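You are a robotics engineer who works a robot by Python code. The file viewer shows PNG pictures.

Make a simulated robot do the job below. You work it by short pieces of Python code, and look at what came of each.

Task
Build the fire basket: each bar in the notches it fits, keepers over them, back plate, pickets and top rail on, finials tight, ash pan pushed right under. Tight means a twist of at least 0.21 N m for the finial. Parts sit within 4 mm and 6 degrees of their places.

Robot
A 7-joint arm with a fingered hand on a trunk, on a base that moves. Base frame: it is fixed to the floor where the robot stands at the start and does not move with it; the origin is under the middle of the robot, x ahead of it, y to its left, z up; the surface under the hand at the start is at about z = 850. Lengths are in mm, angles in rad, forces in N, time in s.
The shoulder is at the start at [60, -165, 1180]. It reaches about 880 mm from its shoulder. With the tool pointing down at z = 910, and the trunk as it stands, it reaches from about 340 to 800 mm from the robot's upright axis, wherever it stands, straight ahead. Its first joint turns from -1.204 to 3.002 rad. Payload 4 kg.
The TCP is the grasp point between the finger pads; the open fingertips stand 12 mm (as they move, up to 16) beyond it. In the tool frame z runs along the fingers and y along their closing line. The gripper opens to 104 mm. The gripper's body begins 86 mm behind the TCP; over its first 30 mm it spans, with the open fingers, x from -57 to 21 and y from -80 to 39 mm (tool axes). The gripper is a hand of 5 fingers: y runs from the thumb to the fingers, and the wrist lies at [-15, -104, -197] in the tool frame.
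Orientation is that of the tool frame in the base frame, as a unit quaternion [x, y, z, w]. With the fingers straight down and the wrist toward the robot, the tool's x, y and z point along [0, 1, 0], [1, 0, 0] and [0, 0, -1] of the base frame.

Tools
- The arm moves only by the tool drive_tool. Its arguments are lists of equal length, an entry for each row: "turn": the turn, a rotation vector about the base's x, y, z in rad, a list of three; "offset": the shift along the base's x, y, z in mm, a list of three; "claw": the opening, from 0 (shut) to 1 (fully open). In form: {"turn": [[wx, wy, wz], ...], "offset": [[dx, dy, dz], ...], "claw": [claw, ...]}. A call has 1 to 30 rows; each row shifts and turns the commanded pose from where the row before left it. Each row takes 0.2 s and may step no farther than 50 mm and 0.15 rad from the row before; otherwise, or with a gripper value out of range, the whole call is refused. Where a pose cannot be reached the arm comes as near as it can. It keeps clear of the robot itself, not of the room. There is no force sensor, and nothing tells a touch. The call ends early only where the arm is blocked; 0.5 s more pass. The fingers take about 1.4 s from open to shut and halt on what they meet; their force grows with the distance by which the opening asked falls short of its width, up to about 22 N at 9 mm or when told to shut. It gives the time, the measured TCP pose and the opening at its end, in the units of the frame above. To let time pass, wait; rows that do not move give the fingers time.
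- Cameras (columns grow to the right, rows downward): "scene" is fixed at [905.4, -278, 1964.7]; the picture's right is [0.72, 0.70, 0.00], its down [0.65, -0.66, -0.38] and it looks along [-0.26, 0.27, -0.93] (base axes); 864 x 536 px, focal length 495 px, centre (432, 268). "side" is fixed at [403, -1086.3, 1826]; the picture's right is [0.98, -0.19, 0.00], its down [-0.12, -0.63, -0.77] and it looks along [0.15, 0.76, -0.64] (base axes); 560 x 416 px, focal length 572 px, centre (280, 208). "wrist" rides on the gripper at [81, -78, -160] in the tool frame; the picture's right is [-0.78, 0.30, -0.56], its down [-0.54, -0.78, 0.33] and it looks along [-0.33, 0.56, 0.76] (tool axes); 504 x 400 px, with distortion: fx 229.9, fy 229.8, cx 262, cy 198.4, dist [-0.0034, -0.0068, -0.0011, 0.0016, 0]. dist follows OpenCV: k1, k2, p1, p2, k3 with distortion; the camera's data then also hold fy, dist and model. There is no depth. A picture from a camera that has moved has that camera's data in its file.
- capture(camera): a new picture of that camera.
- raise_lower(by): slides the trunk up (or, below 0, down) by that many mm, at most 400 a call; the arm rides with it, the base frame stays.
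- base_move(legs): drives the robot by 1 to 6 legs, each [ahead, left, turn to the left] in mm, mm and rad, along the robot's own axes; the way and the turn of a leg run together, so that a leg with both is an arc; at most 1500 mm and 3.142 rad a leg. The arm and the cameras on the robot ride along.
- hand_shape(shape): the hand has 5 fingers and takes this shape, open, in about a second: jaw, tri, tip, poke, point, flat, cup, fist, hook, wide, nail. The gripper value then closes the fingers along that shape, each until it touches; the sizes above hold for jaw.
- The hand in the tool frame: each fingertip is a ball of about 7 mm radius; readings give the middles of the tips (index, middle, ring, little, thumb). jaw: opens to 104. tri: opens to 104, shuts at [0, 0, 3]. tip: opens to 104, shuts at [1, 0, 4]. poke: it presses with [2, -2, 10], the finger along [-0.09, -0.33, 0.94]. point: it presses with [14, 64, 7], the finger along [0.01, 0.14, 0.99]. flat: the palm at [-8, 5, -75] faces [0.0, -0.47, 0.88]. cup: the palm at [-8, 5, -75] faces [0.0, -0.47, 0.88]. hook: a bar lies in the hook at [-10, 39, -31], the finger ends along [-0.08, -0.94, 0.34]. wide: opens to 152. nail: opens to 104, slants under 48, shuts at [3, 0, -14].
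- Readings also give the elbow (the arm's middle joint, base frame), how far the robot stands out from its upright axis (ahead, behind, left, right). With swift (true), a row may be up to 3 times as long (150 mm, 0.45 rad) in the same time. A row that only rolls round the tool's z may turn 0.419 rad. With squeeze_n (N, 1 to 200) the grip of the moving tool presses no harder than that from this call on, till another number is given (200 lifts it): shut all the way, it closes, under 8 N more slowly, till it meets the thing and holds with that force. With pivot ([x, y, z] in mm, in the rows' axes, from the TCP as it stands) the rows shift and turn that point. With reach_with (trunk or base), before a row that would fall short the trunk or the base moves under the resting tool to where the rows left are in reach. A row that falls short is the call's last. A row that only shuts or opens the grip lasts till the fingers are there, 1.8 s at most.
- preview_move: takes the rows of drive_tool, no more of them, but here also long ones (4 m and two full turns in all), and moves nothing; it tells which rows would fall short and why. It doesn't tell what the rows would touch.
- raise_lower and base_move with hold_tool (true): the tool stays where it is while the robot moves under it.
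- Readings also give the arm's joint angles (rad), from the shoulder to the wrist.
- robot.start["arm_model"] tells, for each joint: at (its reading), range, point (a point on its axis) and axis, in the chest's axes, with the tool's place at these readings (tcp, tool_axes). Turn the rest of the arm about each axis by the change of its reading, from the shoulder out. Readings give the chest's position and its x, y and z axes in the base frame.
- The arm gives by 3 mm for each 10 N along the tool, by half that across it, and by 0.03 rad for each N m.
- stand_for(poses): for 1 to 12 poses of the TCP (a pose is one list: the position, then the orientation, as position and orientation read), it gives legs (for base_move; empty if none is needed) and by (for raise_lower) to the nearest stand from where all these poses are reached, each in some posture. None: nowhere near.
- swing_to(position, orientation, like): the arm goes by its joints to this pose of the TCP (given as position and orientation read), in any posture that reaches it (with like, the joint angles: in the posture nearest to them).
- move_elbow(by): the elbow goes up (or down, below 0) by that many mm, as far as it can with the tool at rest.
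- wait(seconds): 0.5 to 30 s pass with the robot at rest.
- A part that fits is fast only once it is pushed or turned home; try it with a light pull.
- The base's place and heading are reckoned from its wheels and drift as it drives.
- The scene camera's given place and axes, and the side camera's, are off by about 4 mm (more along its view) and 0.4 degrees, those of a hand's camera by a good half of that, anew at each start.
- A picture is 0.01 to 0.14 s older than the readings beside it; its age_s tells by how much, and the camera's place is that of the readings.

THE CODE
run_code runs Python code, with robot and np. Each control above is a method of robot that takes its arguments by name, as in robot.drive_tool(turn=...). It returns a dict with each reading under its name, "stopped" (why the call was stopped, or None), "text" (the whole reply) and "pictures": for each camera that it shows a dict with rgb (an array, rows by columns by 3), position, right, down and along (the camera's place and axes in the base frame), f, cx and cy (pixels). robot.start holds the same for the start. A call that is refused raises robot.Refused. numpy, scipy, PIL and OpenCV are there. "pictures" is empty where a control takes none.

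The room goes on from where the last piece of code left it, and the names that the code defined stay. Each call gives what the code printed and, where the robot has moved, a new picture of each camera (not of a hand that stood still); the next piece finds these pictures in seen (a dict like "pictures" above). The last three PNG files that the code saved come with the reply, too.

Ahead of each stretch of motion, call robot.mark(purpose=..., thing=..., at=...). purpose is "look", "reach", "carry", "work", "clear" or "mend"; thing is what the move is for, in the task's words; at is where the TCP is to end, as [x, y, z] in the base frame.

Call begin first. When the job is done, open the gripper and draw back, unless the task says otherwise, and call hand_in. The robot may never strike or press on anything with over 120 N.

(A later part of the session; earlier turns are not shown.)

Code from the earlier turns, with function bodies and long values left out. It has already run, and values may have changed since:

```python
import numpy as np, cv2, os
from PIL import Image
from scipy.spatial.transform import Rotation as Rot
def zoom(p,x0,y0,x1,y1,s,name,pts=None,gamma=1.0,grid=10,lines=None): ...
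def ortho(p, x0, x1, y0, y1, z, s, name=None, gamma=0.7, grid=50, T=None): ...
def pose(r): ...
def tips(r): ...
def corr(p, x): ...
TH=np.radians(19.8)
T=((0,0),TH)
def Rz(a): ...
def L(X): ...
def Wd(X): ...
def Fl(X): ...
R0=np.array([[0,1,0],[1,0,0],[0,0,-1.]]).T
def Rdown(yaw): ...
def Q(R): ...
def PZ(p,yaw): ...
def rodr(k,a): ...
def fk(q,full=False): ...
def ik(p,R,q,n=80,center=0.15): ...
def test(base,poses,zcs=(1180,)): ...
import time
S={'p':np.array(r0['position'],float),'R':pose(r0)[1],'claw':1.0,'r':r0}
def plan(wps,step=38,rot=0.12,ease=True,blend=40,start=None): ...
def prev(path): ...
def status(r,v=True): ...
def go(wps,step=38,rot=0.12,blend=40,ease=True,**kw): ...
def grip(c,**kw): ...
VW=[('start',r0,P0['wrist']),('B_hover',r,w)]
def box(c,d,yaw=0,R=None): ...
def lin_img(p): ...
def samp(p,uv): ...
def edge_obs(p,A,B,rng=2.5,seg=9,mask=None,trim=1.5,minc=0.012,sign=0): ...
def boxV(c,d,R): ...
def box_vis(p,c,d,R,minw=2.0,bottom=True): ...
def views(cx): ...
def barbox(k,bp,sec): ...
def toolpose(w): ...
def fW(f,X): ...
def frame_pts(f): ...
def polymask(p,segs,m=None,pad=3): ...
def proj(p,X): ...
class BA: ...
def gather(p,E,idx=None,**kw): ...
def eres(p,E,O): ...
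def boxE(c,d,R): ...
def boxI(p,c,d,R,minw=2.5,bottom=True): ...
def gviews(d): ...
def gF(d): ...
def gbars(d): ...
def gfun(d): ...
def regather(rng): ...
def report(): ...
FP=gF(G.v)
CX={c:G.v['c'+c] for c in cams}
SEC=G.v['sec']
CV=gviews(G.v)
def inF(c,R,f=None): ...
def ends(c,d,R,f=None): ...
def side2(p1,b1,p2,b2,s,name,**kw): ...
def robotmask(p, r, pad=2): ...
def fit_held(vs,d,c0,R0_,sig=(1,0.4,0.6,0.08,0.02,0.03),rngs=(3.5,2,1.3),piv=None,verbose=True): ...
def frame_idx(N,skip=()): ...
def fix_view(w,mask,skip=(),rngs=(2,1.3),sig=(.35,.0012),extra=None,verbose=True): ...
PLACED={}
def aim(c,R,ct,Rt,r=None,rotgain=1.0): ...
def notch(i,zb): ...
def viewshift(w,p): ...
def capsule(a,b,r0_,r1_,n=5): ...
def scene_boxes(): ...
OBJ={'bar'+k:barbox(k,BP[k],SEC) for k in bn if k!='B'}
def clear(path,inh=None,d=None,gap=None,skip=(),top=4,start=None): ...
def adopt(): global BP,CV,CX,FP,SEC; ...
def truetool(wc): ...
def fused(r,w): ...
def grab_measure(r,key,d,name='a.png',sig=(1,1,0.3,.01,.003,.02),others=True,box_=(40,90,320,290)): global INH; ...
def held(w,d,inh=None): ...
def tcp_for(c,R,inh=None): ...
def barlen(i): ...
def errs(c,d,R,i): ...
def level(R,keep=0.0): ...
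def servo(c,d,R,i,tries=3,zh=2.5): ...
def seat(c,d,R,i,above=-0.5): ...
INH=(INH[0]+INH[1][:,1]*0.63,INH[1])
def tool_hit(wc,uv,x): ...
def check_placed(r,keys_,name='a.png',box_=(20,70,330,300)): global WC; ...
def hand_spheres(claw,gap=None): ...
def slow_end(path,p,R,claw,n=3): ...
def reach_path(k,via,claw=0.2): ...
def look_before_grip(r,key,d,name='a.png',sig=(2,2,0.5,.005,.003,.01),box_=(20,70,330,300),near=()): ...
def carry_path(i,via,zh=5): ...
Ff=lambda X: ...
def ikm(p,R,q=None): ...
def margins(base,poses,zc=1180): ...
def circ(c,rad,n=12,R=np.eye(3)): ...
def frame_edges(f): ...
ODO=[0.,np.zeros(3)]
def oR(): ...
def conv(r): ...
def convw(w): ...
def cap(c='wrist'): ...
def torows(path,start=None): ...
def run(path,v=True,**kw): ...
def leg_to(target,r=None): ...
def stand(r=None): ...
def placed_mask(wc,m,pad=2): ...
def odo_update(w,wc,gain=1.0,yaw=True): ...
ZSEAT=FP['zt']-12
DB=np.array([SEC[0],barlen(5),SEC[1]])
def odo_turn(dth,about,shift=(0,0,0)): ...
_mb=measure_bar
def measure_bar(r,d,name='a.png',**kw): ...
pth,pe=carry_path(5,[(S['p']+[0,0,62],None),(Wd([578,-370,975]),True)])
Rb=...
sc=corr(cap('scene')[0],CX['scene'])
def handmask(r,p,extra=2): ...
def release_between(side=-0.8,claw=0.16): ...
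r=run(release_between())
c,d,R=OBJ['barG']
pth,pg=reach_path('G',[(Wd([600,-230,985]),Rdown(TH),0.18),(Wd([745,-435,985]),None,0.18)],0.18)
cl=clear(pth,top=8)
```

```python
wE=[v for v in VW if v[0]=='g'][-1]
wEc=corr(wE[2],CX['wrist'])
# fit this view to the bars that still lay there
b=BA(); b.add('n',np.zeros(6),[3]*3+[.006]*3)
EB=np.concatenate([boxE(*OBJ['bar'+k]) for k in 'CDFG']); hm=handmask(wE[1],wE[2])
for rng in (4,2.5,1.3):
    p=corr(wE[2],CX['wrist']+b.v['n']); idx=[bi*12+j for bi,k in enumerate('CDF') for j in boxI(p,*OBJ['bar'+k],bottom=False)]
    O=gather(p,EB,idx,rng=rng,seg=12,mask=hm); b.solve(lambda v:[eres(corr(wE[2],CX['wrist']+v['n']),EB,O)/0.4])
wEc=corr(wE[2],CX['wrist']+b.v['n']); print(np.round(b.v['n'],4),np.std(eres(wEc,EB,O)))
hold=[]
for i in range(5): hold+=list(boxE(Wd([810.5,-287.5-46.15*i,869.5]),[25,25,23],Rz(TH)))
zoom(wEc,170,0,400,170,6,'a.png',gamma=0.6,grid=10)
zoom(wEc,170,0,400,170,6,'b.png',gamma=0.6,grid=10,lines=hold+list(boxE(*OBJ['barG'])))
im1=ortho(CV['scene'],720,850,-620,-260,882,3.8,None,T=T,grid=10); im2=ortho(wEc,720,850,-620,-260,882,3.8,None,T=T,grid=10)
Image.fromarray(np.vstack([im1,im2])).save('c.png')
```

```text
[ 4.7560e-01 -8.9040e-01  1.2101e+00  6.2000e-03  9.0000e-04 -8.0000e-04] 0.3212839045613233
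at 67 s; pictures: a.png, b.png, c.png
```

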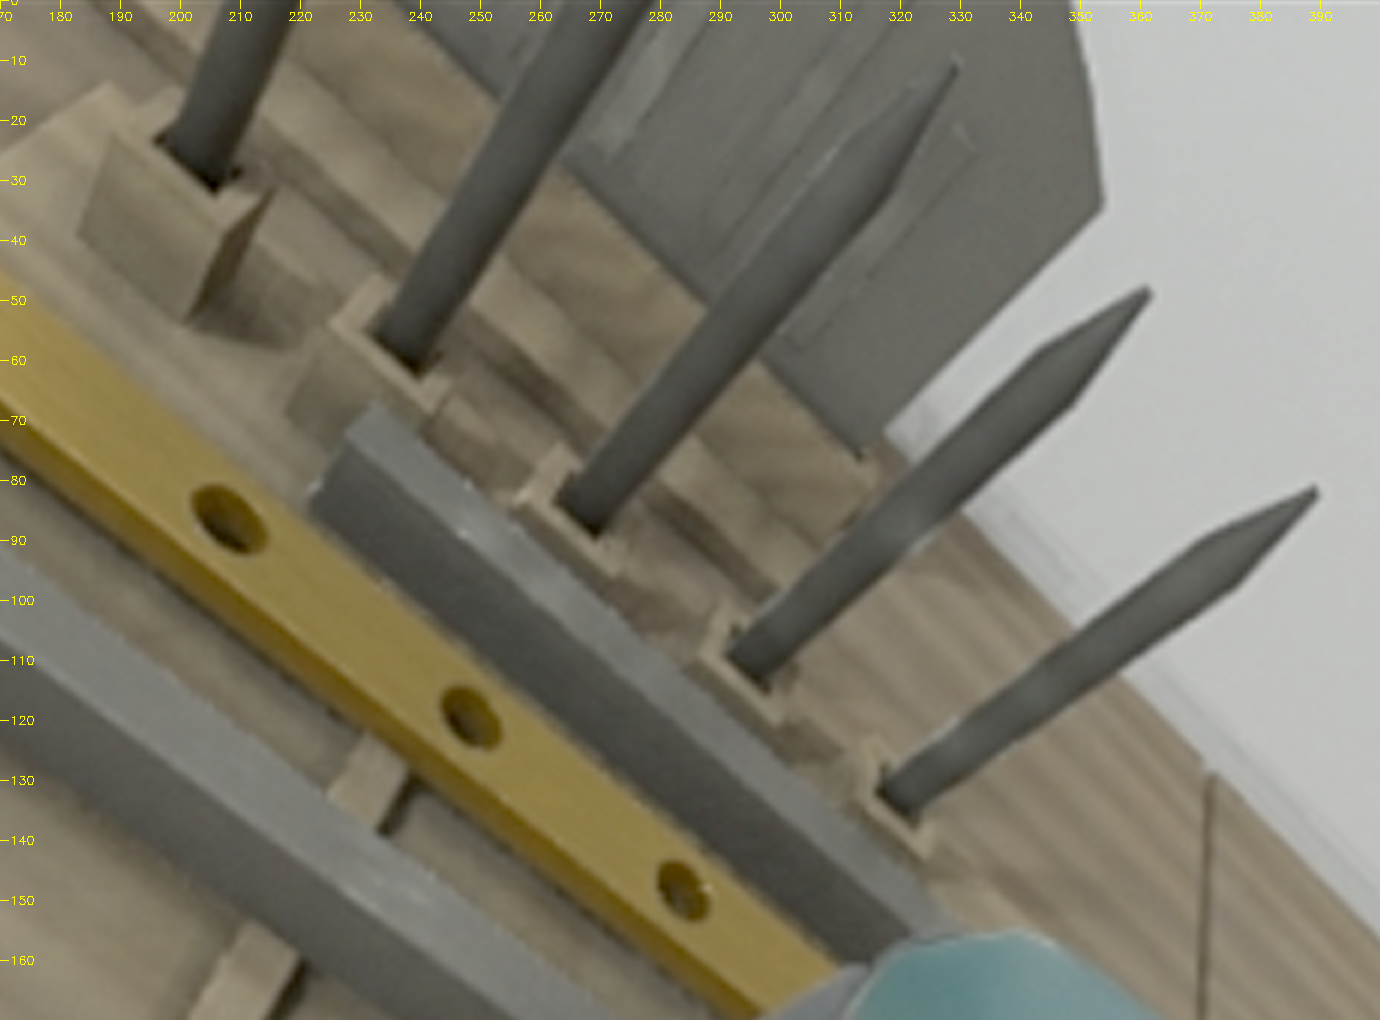

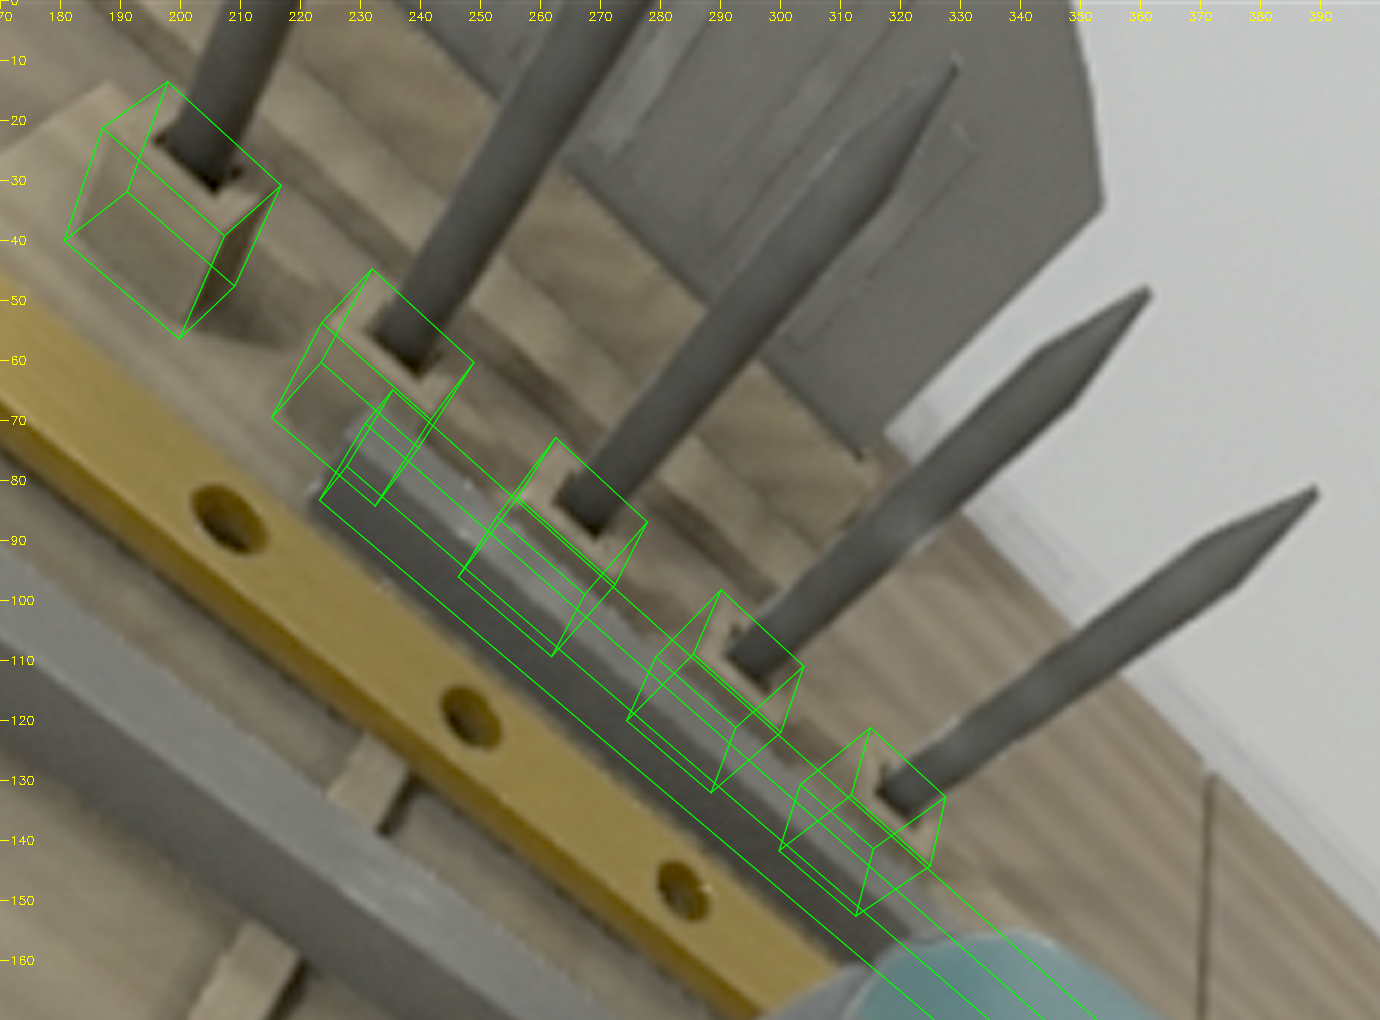

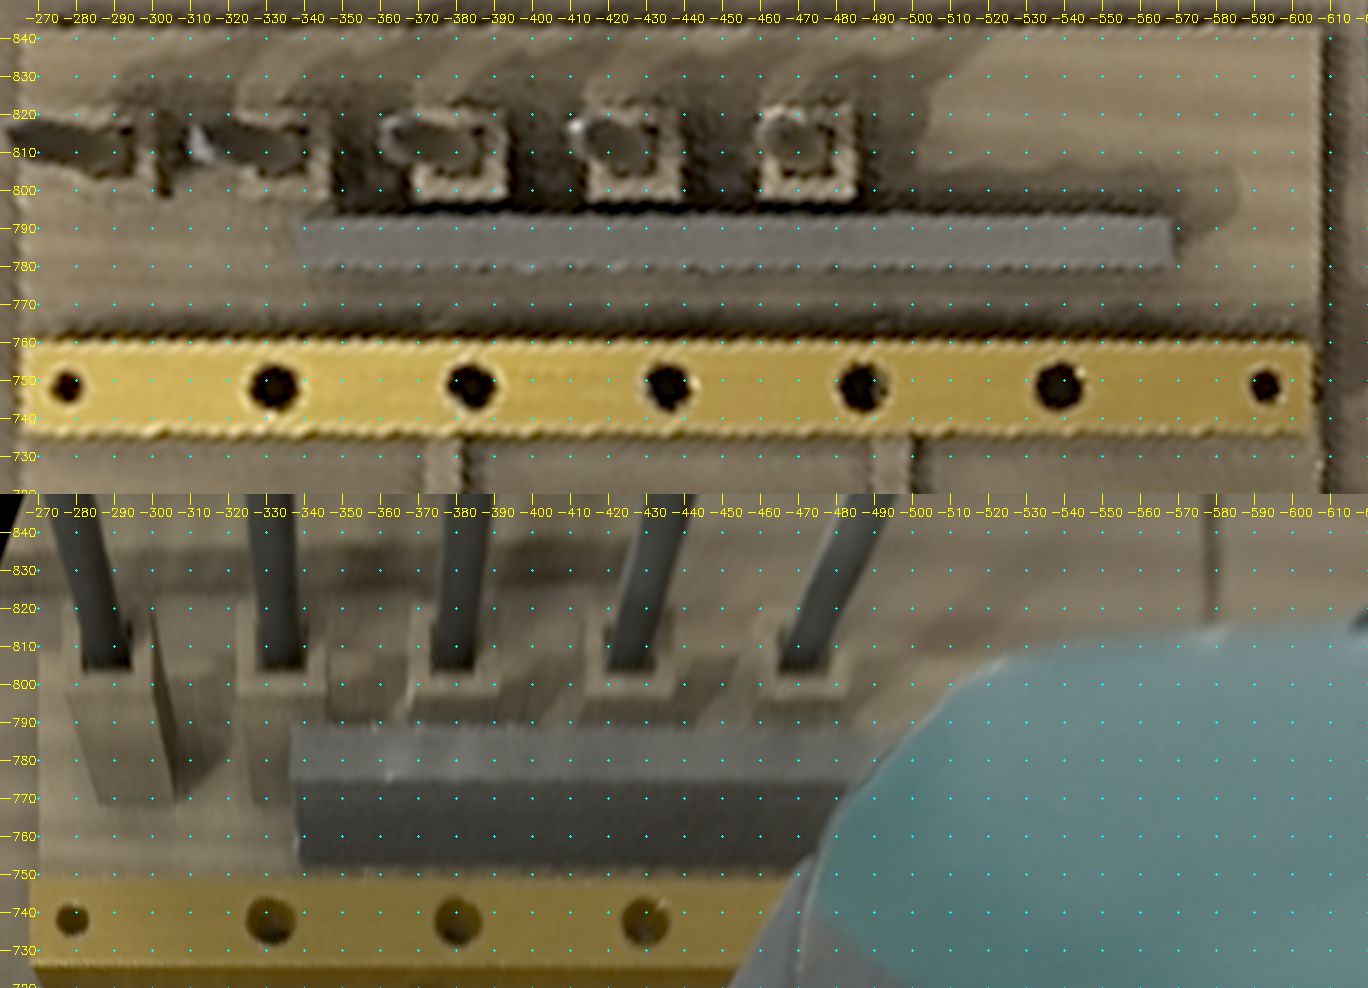

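```python
DB=np.array([SEC[0],barlen(4),SEC[1]])
c,d,R=fit_held([(wEc,handmask(wE[1],wE[2]),0.4),(CV['scene'],None,0.3),(CV['side'],None,0.3)],DB,Wd([786.5,-453.5,868.5]),Rz(TH),sig=(2,2,0.5,.005,.003,.01),rngs=(2,1.5,1.3))
print(L(c),Rot.from_matrix(Rz(TH).T@R).as_rotvec()); OBJ['barG']=(c,DB,R)
for i,k in enumerate(['p1','p2','p3','p4','p5']):
    OBJ['sock%d'%(i+1)]=(Wd([810.5,-287.7-46.1*i,869.5]),np.array([24,24,23.]),Rz(TH))
    OBJ['pk%d'%(i+1)]=(Wd([810.5,-287.7-46.1*i,910]),np.array([11,11,100.]),Rz(TH)); OBJ['pkt%d'%(i+1)]=(Wd([810.5,-287.7-46.1*i,968]),np.array([6,6,22.]),Rz(TH))
OBJ['rail']=(Wd([748.3,-434.2,868.8]),np.array([25,340,8.]),Rz(TH))
Rg=R@R0; pg=c+R@[0.3,-56,SEC[1]/2-1.4]; print(L(pg))
pth=plan([(Wd([600,-230,985]),Rdown(TH),0.175),(pg+Wd([-45,0,95]),Rg,0.175),(pg+[0,0,60],Rg,0.175),(pg+[0,0,20],Rg,0.175)],blend=45)
cl=clear(pth+[(pg,Rg,0.175)],top=8); prev(pth+[(pg,Rg,0.175),(pg+R@[0,-56,0],Rg,0)]);
```

```text
held: n [43, 15, 23] rms [0.46, 0.11, 0.23] shift [0.08 1.28 0.56] turn [ 1.  -3.   1.4] sd [0.16 0.23 0.17] [2.  4.7 2.1]
[ 786.59249395 -452.21674567  869.06228277] [ 0.00100911 -0.00295609  0.00140162]
[ 786.94686586 -508.2245224   877.19544335]
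clear: hand-barG 1.7@17, hand-rail 2.8@17, hand-pk5 7.8@17, hand-sock5 8.3@17, hand-pkt5 9.2@17, hand-table 16.2@17, hand-pH 26.4@0, hand-pE 27.1@0 of 18
would fall short: row 17, 18, 19 (row 17: joint 7 at its end (1 is at the shoulder); short by 11.0 mm and 0.017 rad; another posture of the arm reaches the last pose; with reach_with the robot looks for a place from which the rows are in reach)
fingertips at the last pose, as now bent (base frame): [[941.0, -249.0, 874.0], [948.0, -266.0, 874.0], [932.0, -288.0, 934.0], [934.0, -299.0, 941.0], [915.0, -269.0, 875.0]]
at 67 s; pictures: scene, wrist, side
```

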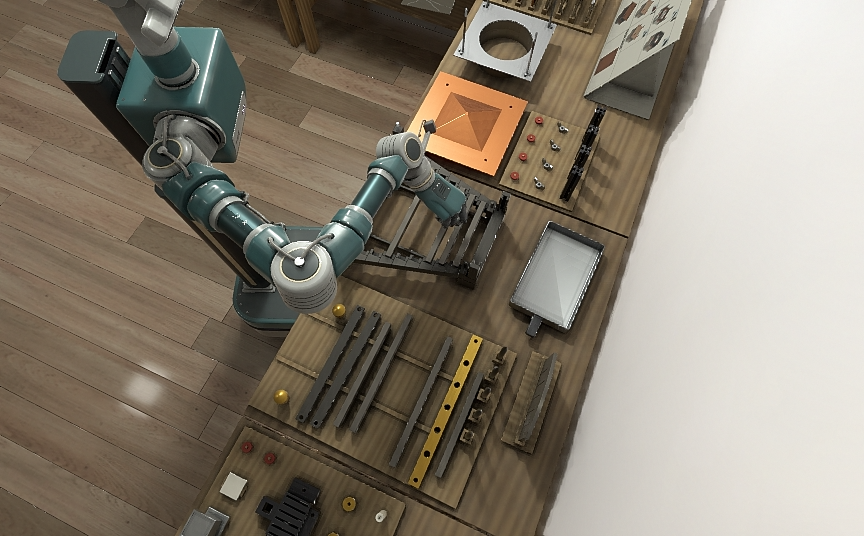

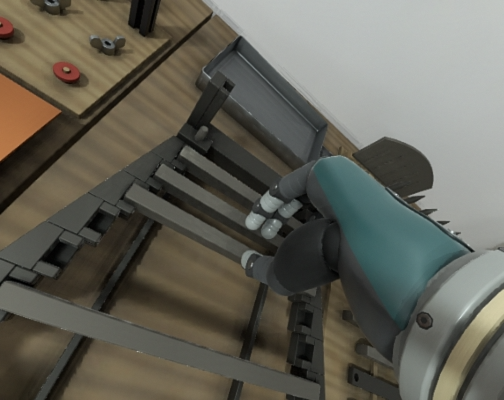

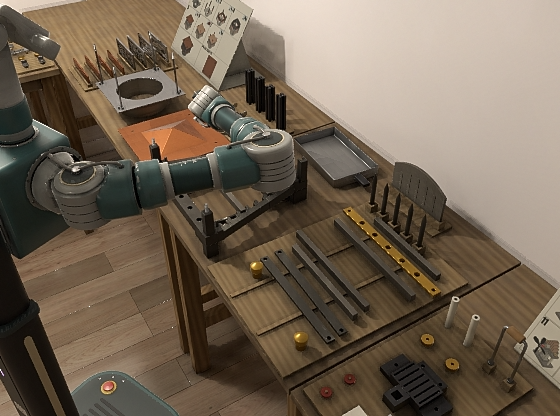

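```python
FT=FP['th']
PS3=[('Gdrag',Wd([787,-565,877]),Rdown(TH)),('n4',Ff([167,0,930]),Rdown(FT)),('n4up',Ff([167,0,975]),Rdown(FT)),('keep1',Wd([511,-449,872]),Rdown(TH)),('keep2',Wd([474,-452,872]),Rdown(TH)),('k2up',Wd([490,-452,915]),Rdown(TH)),
 ('keepL',Ff([152,118,930]),Rdown(FT+np.radians(75))),('keepR',Ff([152,-118,930]),Rdown(FT-np.radians(75))),('plate',Wd([912,-343,975]),Rdown(TH)),('platup',Ff([302,0,1110]),Rdown(FT)),
 ('pk1',Wd([810,-288,945]),Rdown(TH)),('hole5',Ff([0,-104,1020]),Rdown(FT-0.6)),('hole3',Ff([0,0,1020]),Rdown(FT-0.3)),('rail',Wd([748,-434,872]),Rdown(TH)),('railup',Ff([0,0,1045]),Rdown(FT)),('raildn',Ff([0,0,992]),Rdown(FT))]
print(' '*28,' '.join('%5s'%p[0][:5] for p in PS3))
for sa,sb in ((150,-400),(180,-400),(180,-440)):
  for h in (0.6,0.85):
    for zc in (1180,1260,1330):
        o=Rz(h)@[57,-162,0]; base=(sa-o[0],sb-o[1],TH+h)
        print(sa,sb,'%.2f'%h,zc,'(%3d,%4d)'%base[:2],' '.join('%5.2f'%m for m in margins(base,PS3,zc)))
```

```text
Gdrag    n4  n4up keep1 keep2  k2up keepL keepR plate platu   pk1 hole5 hole3  rail railu raild
150 -400 0.60 1180 ( 11,-298)  0.33  0.58  0.57  0.15  0.04 -2.00  0.19  0.32 -2.00  0.63  0.82  0.24  0.47  0.73  0.37  0.36
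150 -400 0.60 1260 ( 11,-298)  0.34  0.58  0.60  0.03 -0.04  0.14  0.27  0.36 -2.00  0.68  0.71  0.24  0.45  0.63  0.36  0.38
150 -400 0.60 1330 ( 11,-298)  0.21  0.50  0.55 -0.23 -0.34 -0.11  0.31  0.41 -2.00  0.72  0.53  0.30  0.42  0.53  0.39  0.44
150 -400 0.85 1180 ( -9,-335)  0.34  0.56  0.53  0.15  0.04 -2.00  0.19  0.27 -2.00  0.58  0.82  0.24  0.39  0.83  0.37  0.36
150 -400 0.85 1260 ( -9,-335)  0.33  0.58  0.58  0.08  0.03  0.14  0.27  0.34 -2.00  0.65  0.71  0.24  0.40  0.64  0.36  0.38
150 -400 0.85 1330 ( -9,-335)  0.21  0.51  0.55 -0.18 -0.10  0.01  0.31  0.41 -2.00  0.71  0.53  0.30  0.40  0.53  0.39  0.43
180 -400 0.60 1180 ( 41,-298)  0.43  0.56  0.55  0.06 -2.00 -2.00  0.37  0.32  0.19  0.60  0.79  0.20  0.44  0.67  0.34  0.32
180 -400 0.60 1260 ( 41,-298)  0.54  0.58  0.56 -0.03 -0.09  0.06  0.46  0.36  0.12  0.65  0.72  0.20  0.44  0.53  0.32  0.35
180 -400 0.60 1330 ( 41,-298)  0.56  0.49  0.54 -0.32 -0.42 -0.18  0.48  0.40 -0.01  0.68  0.66  0.26  0.42  0.39  0.36  0.42
180 -400 0.85 1180 ( 20,-335)  0.50  0.53  0.51  0.06 -2.00 -2.00  0.37  0.27  0.19  0.55  0.78  0.20  0.41  0.74  0.34  0.32
180 -400 0.85 1260 ( 20,-335)  0.64  0.58  0.55  0.04 -0.03  0.06  0.45  0.34  0.12  0.61  0.73  0.20  0.40  0.53  0.32  0.35
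180 -400 0.85 1330 ( 20,-335)  0.56  0.50  0.55 -0.10 -0.46 -0.05  0.49  0.40 -0.01  0.67  0.68  0.26  0.39  0.39  0.36  0.41
180 -440 0.60 1180 ( 41,-338)  0.58  0.57  0.56 -2.00 -2.00 -2.00  0.31  0.33  0.15  0.61  0.78  0.33  0.46  0.63  0.48  0.46
180 -440 0.60 1260 ( 41,-338)  0.71  0.59  0.58 -0.09 -0.17  0.03  0.40  0.37  0.09  0.65  0.72  0.33  0.44  0.50  0.46  0.48
180 -440 0.60 1330 ( 41,-338)  0.66  0.53  0.58 -1.00 -1.00 -0.22  0.41  0.40 -0.05  0.69  0.67  0.39  0.43  0.37  0.47  0.45
180 -440 0.85 1180 ( 20,-375)  0.73  0.54  0.52 -2.00 -2.00 -2.00  0.31  0.28  0.15  0.57  0.77  0.33  0.41  0.72  0.46  0.46
180 -440 0.85 1260 ( 20,-375)  0.89  0.59  0.56 -0.04 -0.10  0.04  0.39  0.35  0.09  0.62  0.72  0.33  0.41  0.50  0.45  0.44
180 -440 0.85 1330 ( 20,-375)  0.66  0.54  0.59 -0.27 -0.36 -0.17  0.42  0.41 -0.05  0.68  0.69  0.36  0.41  0.37  0.44  0.44
at 67 s; pictures: none, as the robot has not moved
```

```python
PS4=[PS3[0],('C',Wd([551,-445,883]),Rdown(TH)),('Cup',Wd([551,-445,965]),Rdown(TH)),('n0',Ff([47,0,925]),Rdown(FT)),('n0up',Ff([47,0,975]),Rdown(FT)),('n4',Ff([167,0,930]),Rdown(FT)),PS3[3],PS3[4],('k2up',Wd([480,-452,930]),Rdown(TH)),('k2hi',Wd([510,-430,975]),Rdown(TH)),('mid',Wd([450,-300,975]),Rdown(TH)),('mid2',Wd([520,-300,975]),Rdown(TH)),PS3[6],PS3[7],('now',S['p'],S['R'])]
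print(' '*28,' '.join('%5s'%p[0][:5] for p in PS4))
for sa,sb in ((105,-410),(120,-400),(120,-380),(135,-380)):
  for h in (0.4,0.6):
        zc=1180;o=Rz(h)@[57,-162,0]; base=(sa-o[0],sb-o[1],TH+h)
        print(sa,sb,'%.2f'%h,zc,'(%3d,%4d)'%base[:2],' '.join('%5.2f'%m for m in margins(base,PS4,zc)))
```

```text
Gdrag     C   Cup    n0  n0up    n4 keep1 keep2  k2up  k2hi   mid  mid2 keepL keepR   now
105 -410 0.40 1180 (-10,-282)  0.15  0.40  0.35  0.55  0.54  0.65  0.28  0.17  0.13  0.20  0.05  0.28 -0.04  0.34  0.66
105 -410 0.60 1180 (-33,-308)  0.15  0.40  0.35  0.52  0.53  0.63  0.28  0.17  0.13  0.20  0.05  0.28 -0.04  0.32  0.64
120 -400 0.40 1180 (  4,-272)  0.18  0.35  0.30  0.50  0.48  0.63  0.24  0.13  0.09  0.15 -2.00  0.22  0.04  0.35  0.64
120 -400 0.60 1180 (-18,-298)  0.18  0.35  0.30  0.50  0.48  0.62  0.24  0.13  0.09  0.15 -2.00  0.22  0.04  0.31  0.62
120 -380 0.40 1180 (  4,-252)  0.09  0.37  0.32  0.44  0.42  0.63  0.25  0.15  0.11  0.17 -2.00  0.20  0.05  0.34  0.64
120 -380 0.60 1180 (-18,-278)  0.09  0.37  0.32  0.44  0.42  0.61  0.25  0.15  0.11  0.17 -2.00  0.20  0.05  0.31  0.62
135 -380 0.40 1180 ( 19,-252)  0.17  0.32  0.27  0.41  0.39  0.61  0.21  0.10  0.06  0.12 -2.00  0.15  0.13  0.35  0.62
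135 -380 0.60 1180 ( -3,-278)  0.17  0.32  0.27  0.41  0.39  0.60  0.21  0.10  0.06  0.12 -2.00  0.15  0.13  0.31  0.60
at 67 s; pictures: none, as the robot has not moved
```

```python
def relocate(r,yaw_gain=0.6,name=None):
    w,_=cap(); w=fused(r,w); wc0=corr(w,CX['wrist'])
    wc=fix_view(w,placed_mask(wc0,handmask(r,w),5),rngs=(6,4,2.5,1.3),sig=(4,.008))
    S['p'],S['R']=toolpose(w)
    p0,R0_=toolpose(w); p1,R1=truetool(wc); dth=Rot.from_matrix(R1@R0_.T).as_rotvec()[2]
    print('true-read',np.round(p1-p0,2),round(dth,4)); odo_turn(dth*yaw_gain,p0,p1-p0)
    if name: zoom(wc,0,60,370,400,3,name,gamma=0.6,grid=20,lines=list(frame_edges(FP)[0]))
leg=leg_to((-12.7,-287,TH+0.5)); print(leg)
robot.mark(purpose='reach',thing='bar beside the pickets',at=pg.tolist())
r=conv(robot.base_move(legs=[leg],hold_tool=True)); status(r); print(stand(),r['stopped'])
relocate(r,name='a.png')
pth=plan([(Wd([600,-230,985]),Rdown(TH),0.175),(pg+Wd([-45,0,95]),Rg,0.175),(pg+Wd([-3,-3,60]),Rg,0.175),(pg+Wd([-1,-2,22]),Rg,0.175)],blend=45)
cl=clear(pth,top=5); pr=prev(pth+[(pg,Rg,0.175),(pg+Wd([0,-56,0]),Rg,0)])
```

```text
[-69.74418331302502, -108.88922629219567, 0.094050995419101]
t=70.8 pos [560.2 145.8 960.6] err [1.5 2.9 0.8] rot err [-2.8  4.8 -4.4] gap 16.1 q [ 1.64  0.5  -1.72  1.61 -2.16  1.51 -1.47] 
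(np.float64(-8.529661721877504), np.float64(-286.1538232254171), np.float64(0.8435241964757763)) None
view: n 51 rms 0.18 [0.27 0.97 0.1 ] [-1.9  1.8  1.5]
true-read [-0.41 -1.39 -0.13] -0.0028
clear: hand-barG 11.7@16, hand-pkt5 13.1@16, hand-pk5 15.2@16, hand-sock5 15.6@16, hand-rail 18.4@16 of 17
every row is in reach
fingertips at the last pose, as now bent (base frame): [[943.0, -248.0, 873.0], [950.0, -264.0, 873.0], [934.0, -287.0, 932.0], [937.0, -298.0, 939.0], [917.0, -268.0, 874.0]]
at 71 s; pictures: scene, wrist, side, a.png
```

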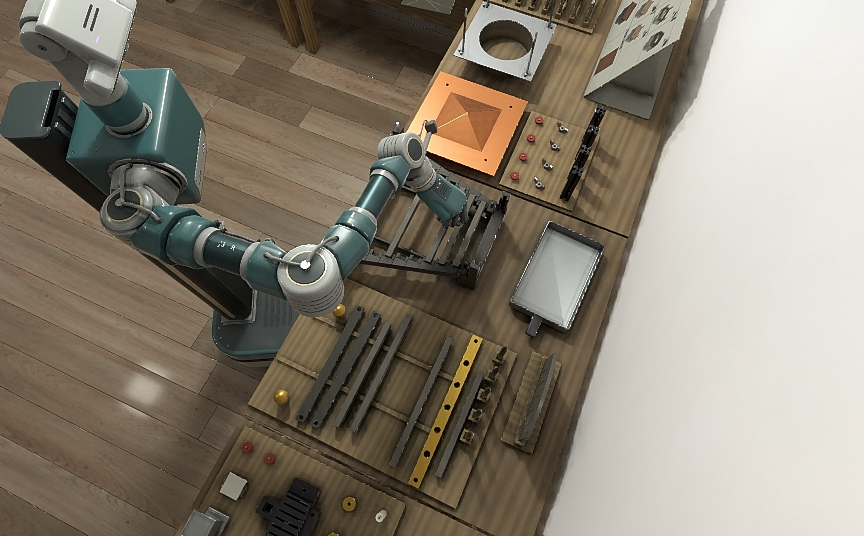

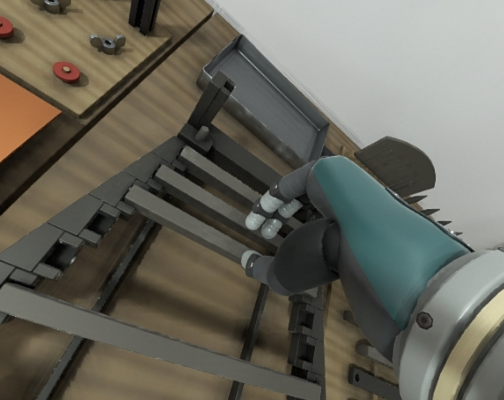

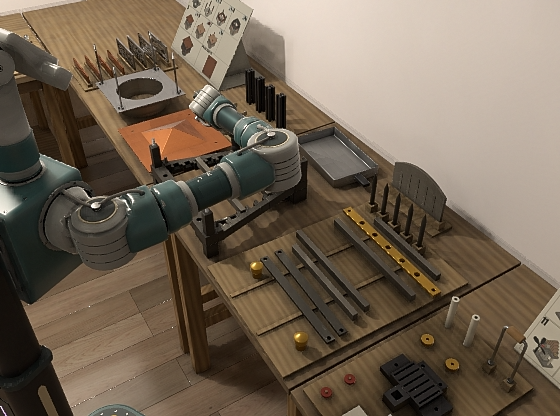

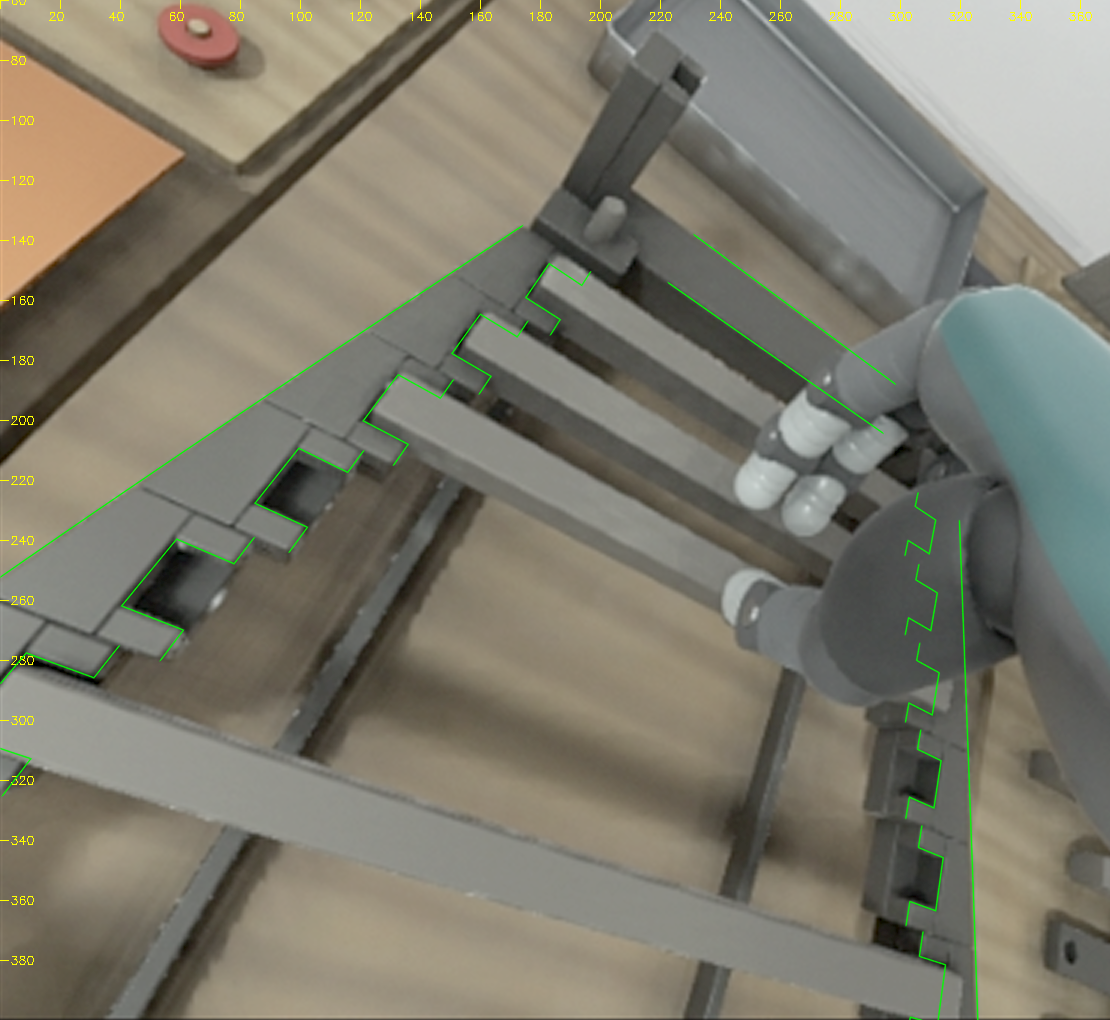

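```python
r=run(pth)
def rail_edges(c=None,R=None):
    c0,d,R0_=OBJ['rail'] if c is None else (c,np.array([25,340,8.]),R)
    E=[circ(c0+R0_@[0,y,4],6.4 if abs(y)<150 else 4.6,8,R0_) for y in (158.5,104,52,0,-52,-104,-158.5)]
    return np.concatenate(E)
def fit_view(w,E,mask,rngs=(4,2.5,1.3),sig=(2,.004),seg=10):
    b=BA(); b.add('n',np.zeros(6),[sig[0]]*3+[sig[1]]*3)
    for rng in rngs:
        O=gather(corr(w,CX['wrist']+b.v['n']),E,rng=rng,seg=seg,mask=mask,trim=0.8)
        b.solve(lambda v:[eres(corr(w,CX['wrist']+v['n']),E,O)/0.4])
    p=corr(w,CX['wrist']+b.v['n']); print('view: n',len(O),'rms %.2f'%np.std(eres(p,E,O)),'true-read',np.round(L(truetool(p)[0]-toolpose(w)[0]),2))
    return p
w,_=cap(); w=fused(r,w); hm=handmask(r,w)
wc=fit_view(w,rail_edges(),hm)
c,d,R=fit_held([(wc,hm,0.3)],DB,*OBJ['barG'][::2],sig=(2,1,0.5,.005,.003,.005))
pt,Rt=truetool(wc); print(L(c),L(pt),L(pg))
ln=list(rail_edges())+list(boxE(c,d,R))+list(boxE(*OBJ['sock5']))+list(boxE(*OBJ['sock4']))
zoom(wc,0,30,360,330,3.8,'a.png',gamma=0.6,grid=20,lines=ln)
```

```text
t=74.7 pos [ 915.  -214.3  899.1] err [ 2.7 -0.4 -0.1] rot err [-2.6 -2.   0.1] gap 16.8 q [ 1.51  1.25 -1.77  1.15 -1.83  0.74 -2.57] 
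view: n 35 rms 0.44 true-read [ 0.63  2.22 -0.88]
held: n [81] rms [0.21] shift [ 0.56 -0.28 -1.13] turn [-1.7 -6.2 -3.2] sd [0.17 0.28 0.41] [2.8 3.  1.3]
[ 787.18633539 -452.50639485  867.93421832] [ 788.76560492 -509.43591298  898.5699448 ] [ 786.94686586 -508.2245224   877.19544335]
at 75 s; pictures: scene, wrist, side, a.png
```

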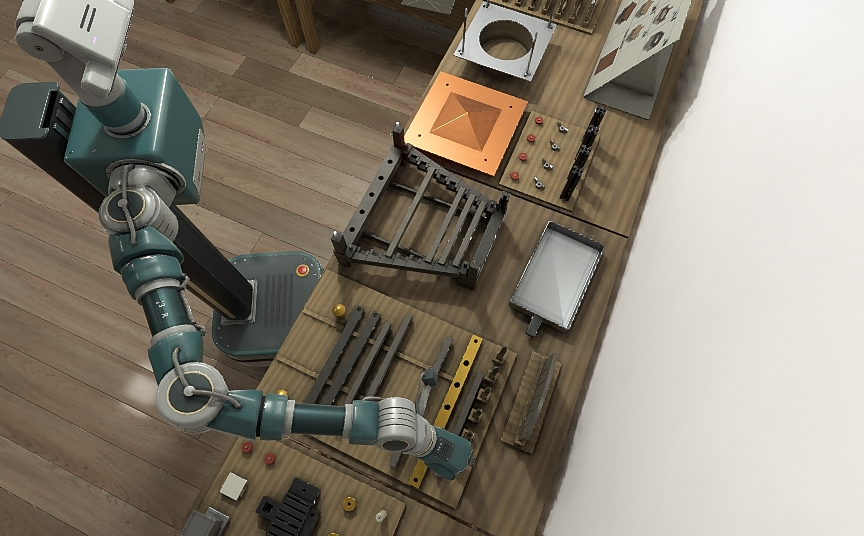

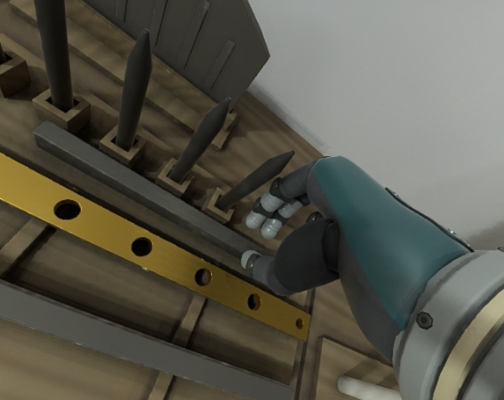

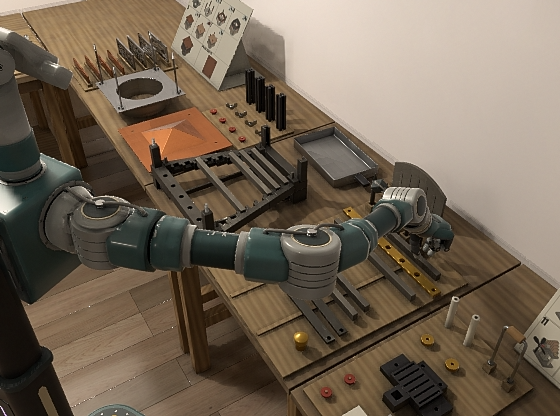

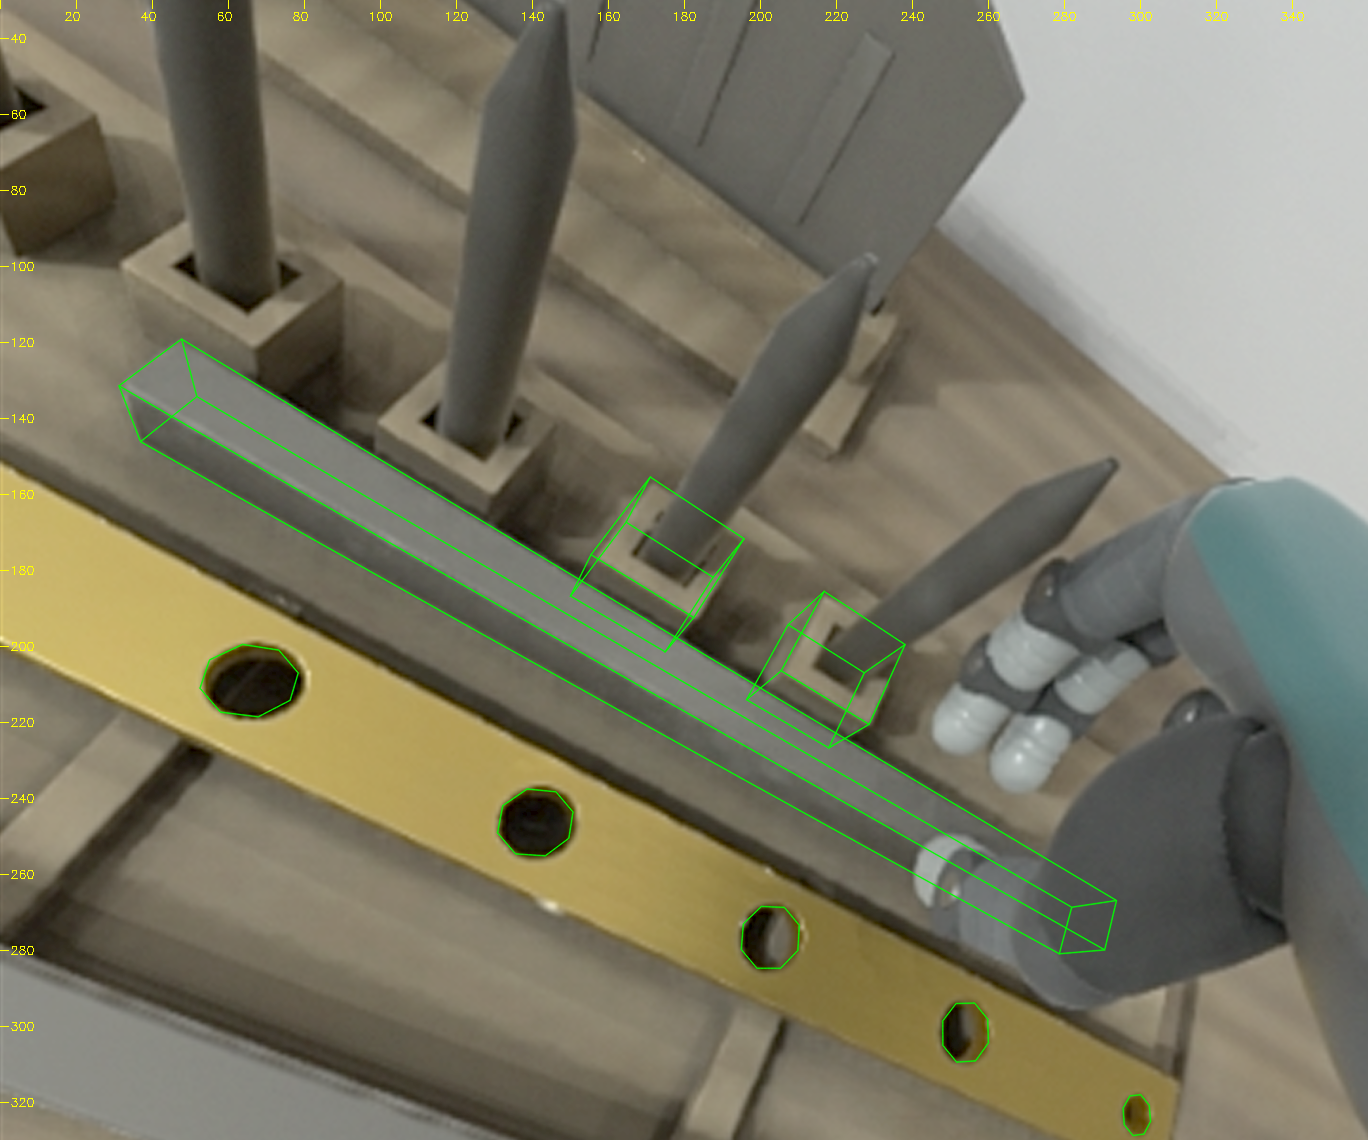

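```python
dl=Wd([787.6,-508.5,876.3])-pt; p_=S['p']+dl
r=run([(S['p']+[dl[0],dl[1],-6],Rg,0.19),(p_+[0,0,8],Rg,0.19),(p_+[0,0,2.5],Rg,0.19),(p_,Rg,0.19)])
r=grip(0.0); print(r['fingertips'])
robot.mark(purpose='work',thing='bar beside the pickets',at=(p_+Wd([0,-56,0])).tolist())
r=go([(p_+Wd([0,-56,0]),None,0)],step=18)
w,_=cap(); w=fused(r,w); hm=handmask(r,w)
wc=fit_view(w,rail_edges(),hm)
c,d,R=fit_held([(wc,hm,0.3)],DB,c+Wd([0,-56,0]),R,sig=(3,2,0.5,.01,.003,.02),rngs=(5,3,1.5))
pt,Rt=truetool(wc); print(L(c),L(pt),Rot.from_matrix(Rz(TH).T@R).as_rotvec())
zoom(wc,0,30,360,330,3.8,'a.png',gamma=0.6,grid=20,lines=list(rail_edges())+list(boxE(c,d,R)))
```

```text
t=75.9 pos [ 912.3 -212.6  875.3] err [ 1.4  0.8 -1.6] rot err [-4.3 -0.8  2.9] gap 19.1 q [ 1.46  1.24 -1.78  1.13 -1.83  0.69 -2.55] 
t=77.9 pos [ 911.1 -213.1  875.8] err [ 0.2  0.3 -1.1] rot err [-1.  -3.1  1.7] gap 7.2 q [ 1.46  1.24 -1.78  1.14 -1.84  0.69 -2.54] 
[[8.7, 11.2, 3.7], [-9.1, 10.4, 3.3], [-25.3, -5.3, -64.5], [-36.5, -6.4, -70.7], [-0.6, -11.5, 3.0]]
t=80.0 pos [ 930.9 -267.9  876. ] err [ 1.  -1.9 -0.9] rot err [-2.6 -2.   1.7] gap 7.1 q [ 1.43  1.3  -1.74  1.05 -1.69  0.66 -2.76] 
view: n 28 rms 0.55 true-read [ 1.73  1.48 -0.37]
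held: n [83] rms [0.18] shift [-1.61 -1.14 -0.39] turn [-1.7  6.3 16.1] sd [0.17 0.28 0.38] [2.9 3.3 1.4]
[ 785.55043297 -509.65760486  867.53344473] [ 787.04872591 -565.71106837  875.80417617] [-0.00244902 -0.00284275  0.01426398]
at 80 s; pictures: scene, wrist, side, a.png
```

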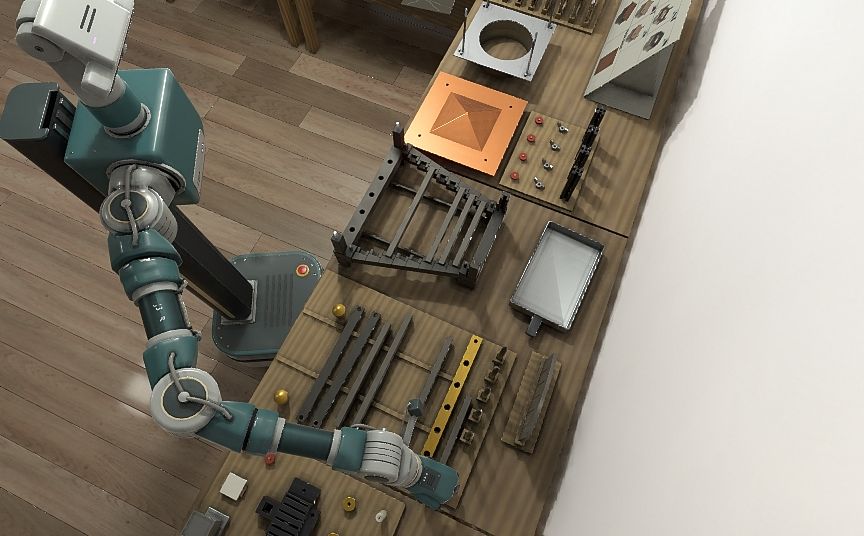

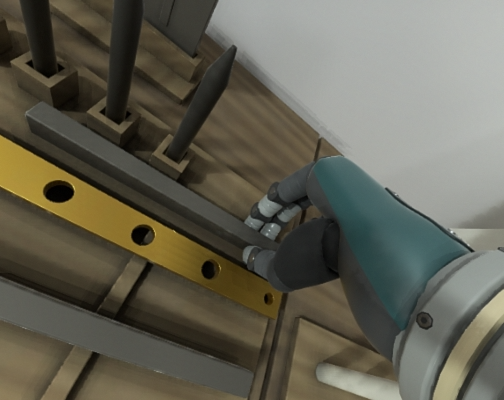

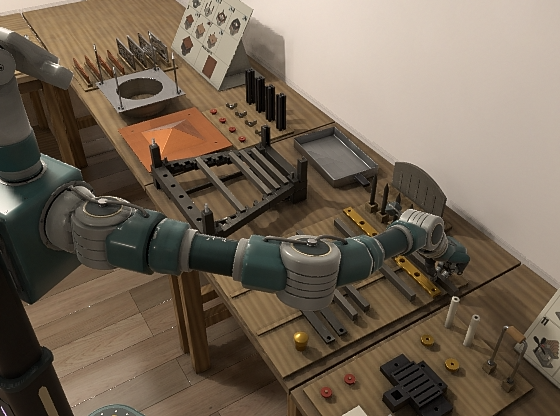

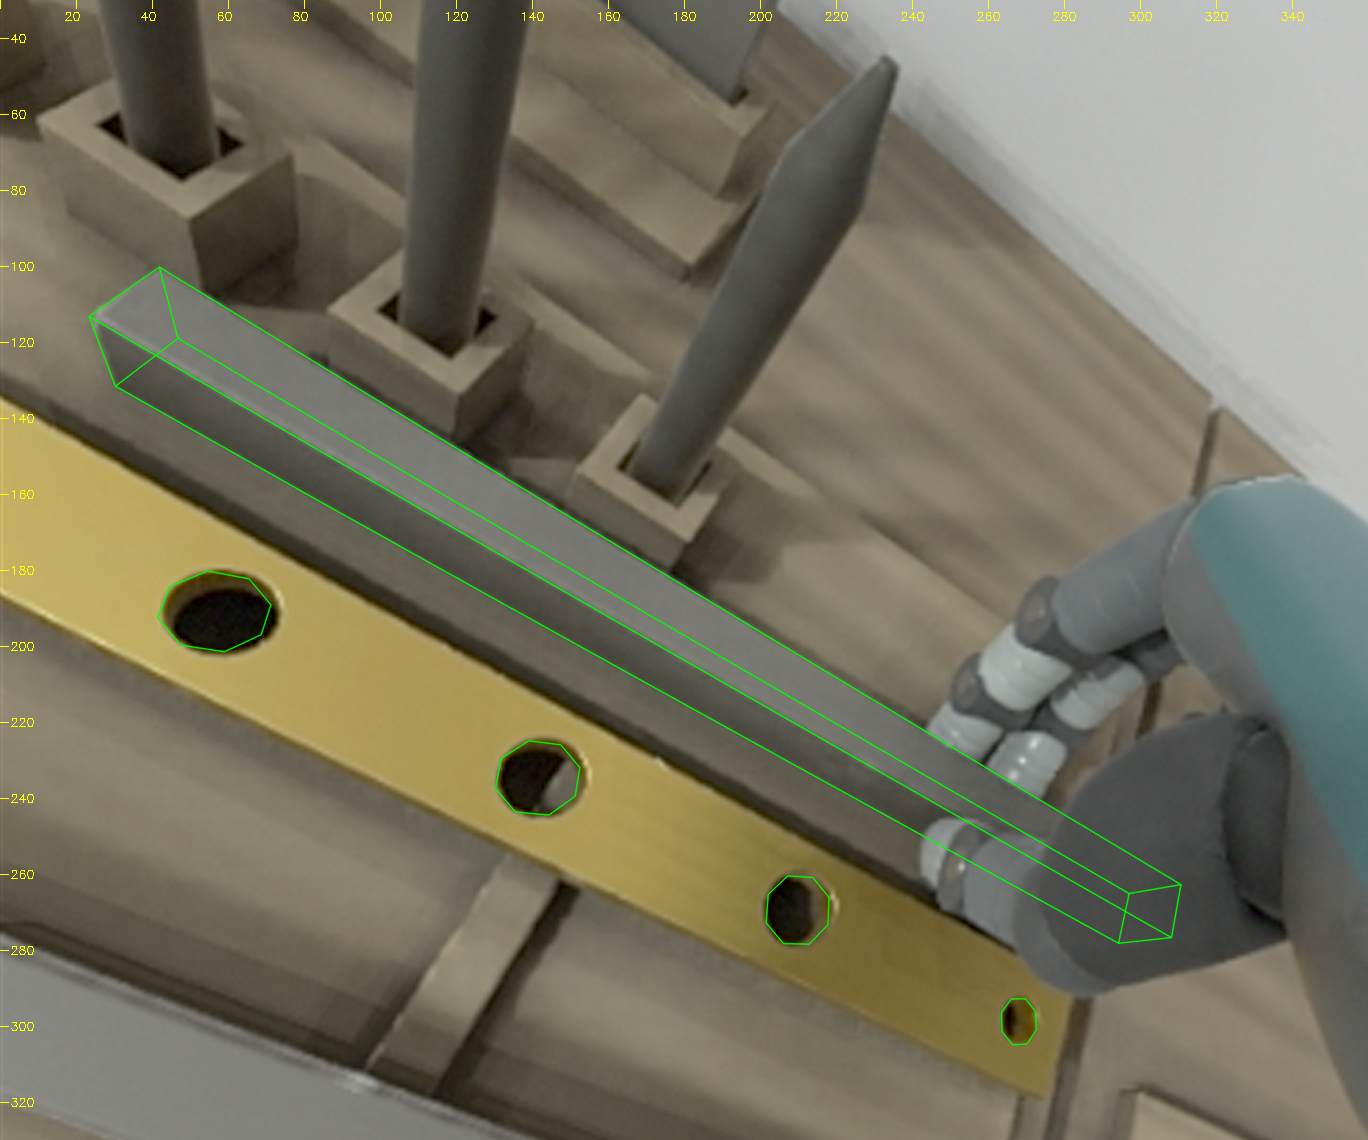

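```python
OBJ['barG']=(c,DB,R)
dl=Wd([786.6,-509.7,876.1])-pt; p_=S['p']+dl
robot.mark(purpose='reach',thing='bar beside the pickets',at=p_.tolist())
r=run([(S['p'],S['R'],0.185)]+plan([(p_,None,0.185)],step=20,start=dict(S,claw=0.185)))
r=grip(0.0); print(r['fingertips'])
w,_=cap(); w=fused(r,w); hm=handmask(r,w); wc=fit_view(w,rail_edges(),hm)
c,d,R=fit_held([(wc,hm,0.3)],DB,c,R,sig=(1.5,1.5,0.4,.01,.003,.02))
pm,Rm=truetool(wc); INH=(Rm.T@(c-pm),Rm.T@R); print('in hand',np.round(INH[0],2),np.round(Rot.from_matrix(R0@INH[1]).as_rotvec()*1000,1),L(c))
zoom(wc,0,30,360,330,3,'a.png',gamma=0.6,grid=20,lines=list(rail_edges())+list(boxE(c,d,R)))
del OBJ['barG']
pth,pe=carry_path(4,[(S['p']+Wd([-3,0,24]),None),(S['p']+Wd([-50,0,75]),None),(Wd([570,-370,975]),True)])
cl=clear(pth,INH,DB,gap=9,top=8)
```

```text
t=83.0 pos [ 911.8 -214.1  876.5] err [ 1.3 -0.6 -0.7] rot err [-2.6 -2.   1.7] gap 19.5 q [ 1.44  1.24 -1.75  1.14 -1.85  0.7  -2.55] 
t=85.1 pos [ 911.8 -213.4  876.4] err [ 1.3  0.1 -0.8] rot err [-2.6 -2.   1.7] gap 6.1 q [ 1.44  1.24 -1.75  1.14 -1.85  0.7  -2.55] 
[[8.6, 10.2, 3.8], [-8.9, 11.1, 3.8], [-25.1, -5.6, -65.4], [-36.7, -5.7, -70.1], [0.1, -12.0, 3.2]]
view: n 32 rms 0.46 true-read [ 1.46  0.79 -0.56]
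held: n [50] rms [0.2] shift [ 0.59  0.69 -0.1 ] turn [-1.8 -6.3 -0.8] sd [0.15 0.16 0.33] [2.7 4.2 1.3]
in hand [-0.4  -1.4   7.41] [-0.6 -6.   7.9] [ 786.16487413 -508.96500462  867.43205818]
clear: held-strL 5.7@21, held-strR 5.7@21, hand-rail 6.5@0, hand-pE 7.8@21, hand-sock5 9.7@0, held-sock5 9.9@0, held-sock4 10.3@0, hand-pkt5 10.3@0 of 22
at 85 s; pictures: scene, wrist, side, a.png
```

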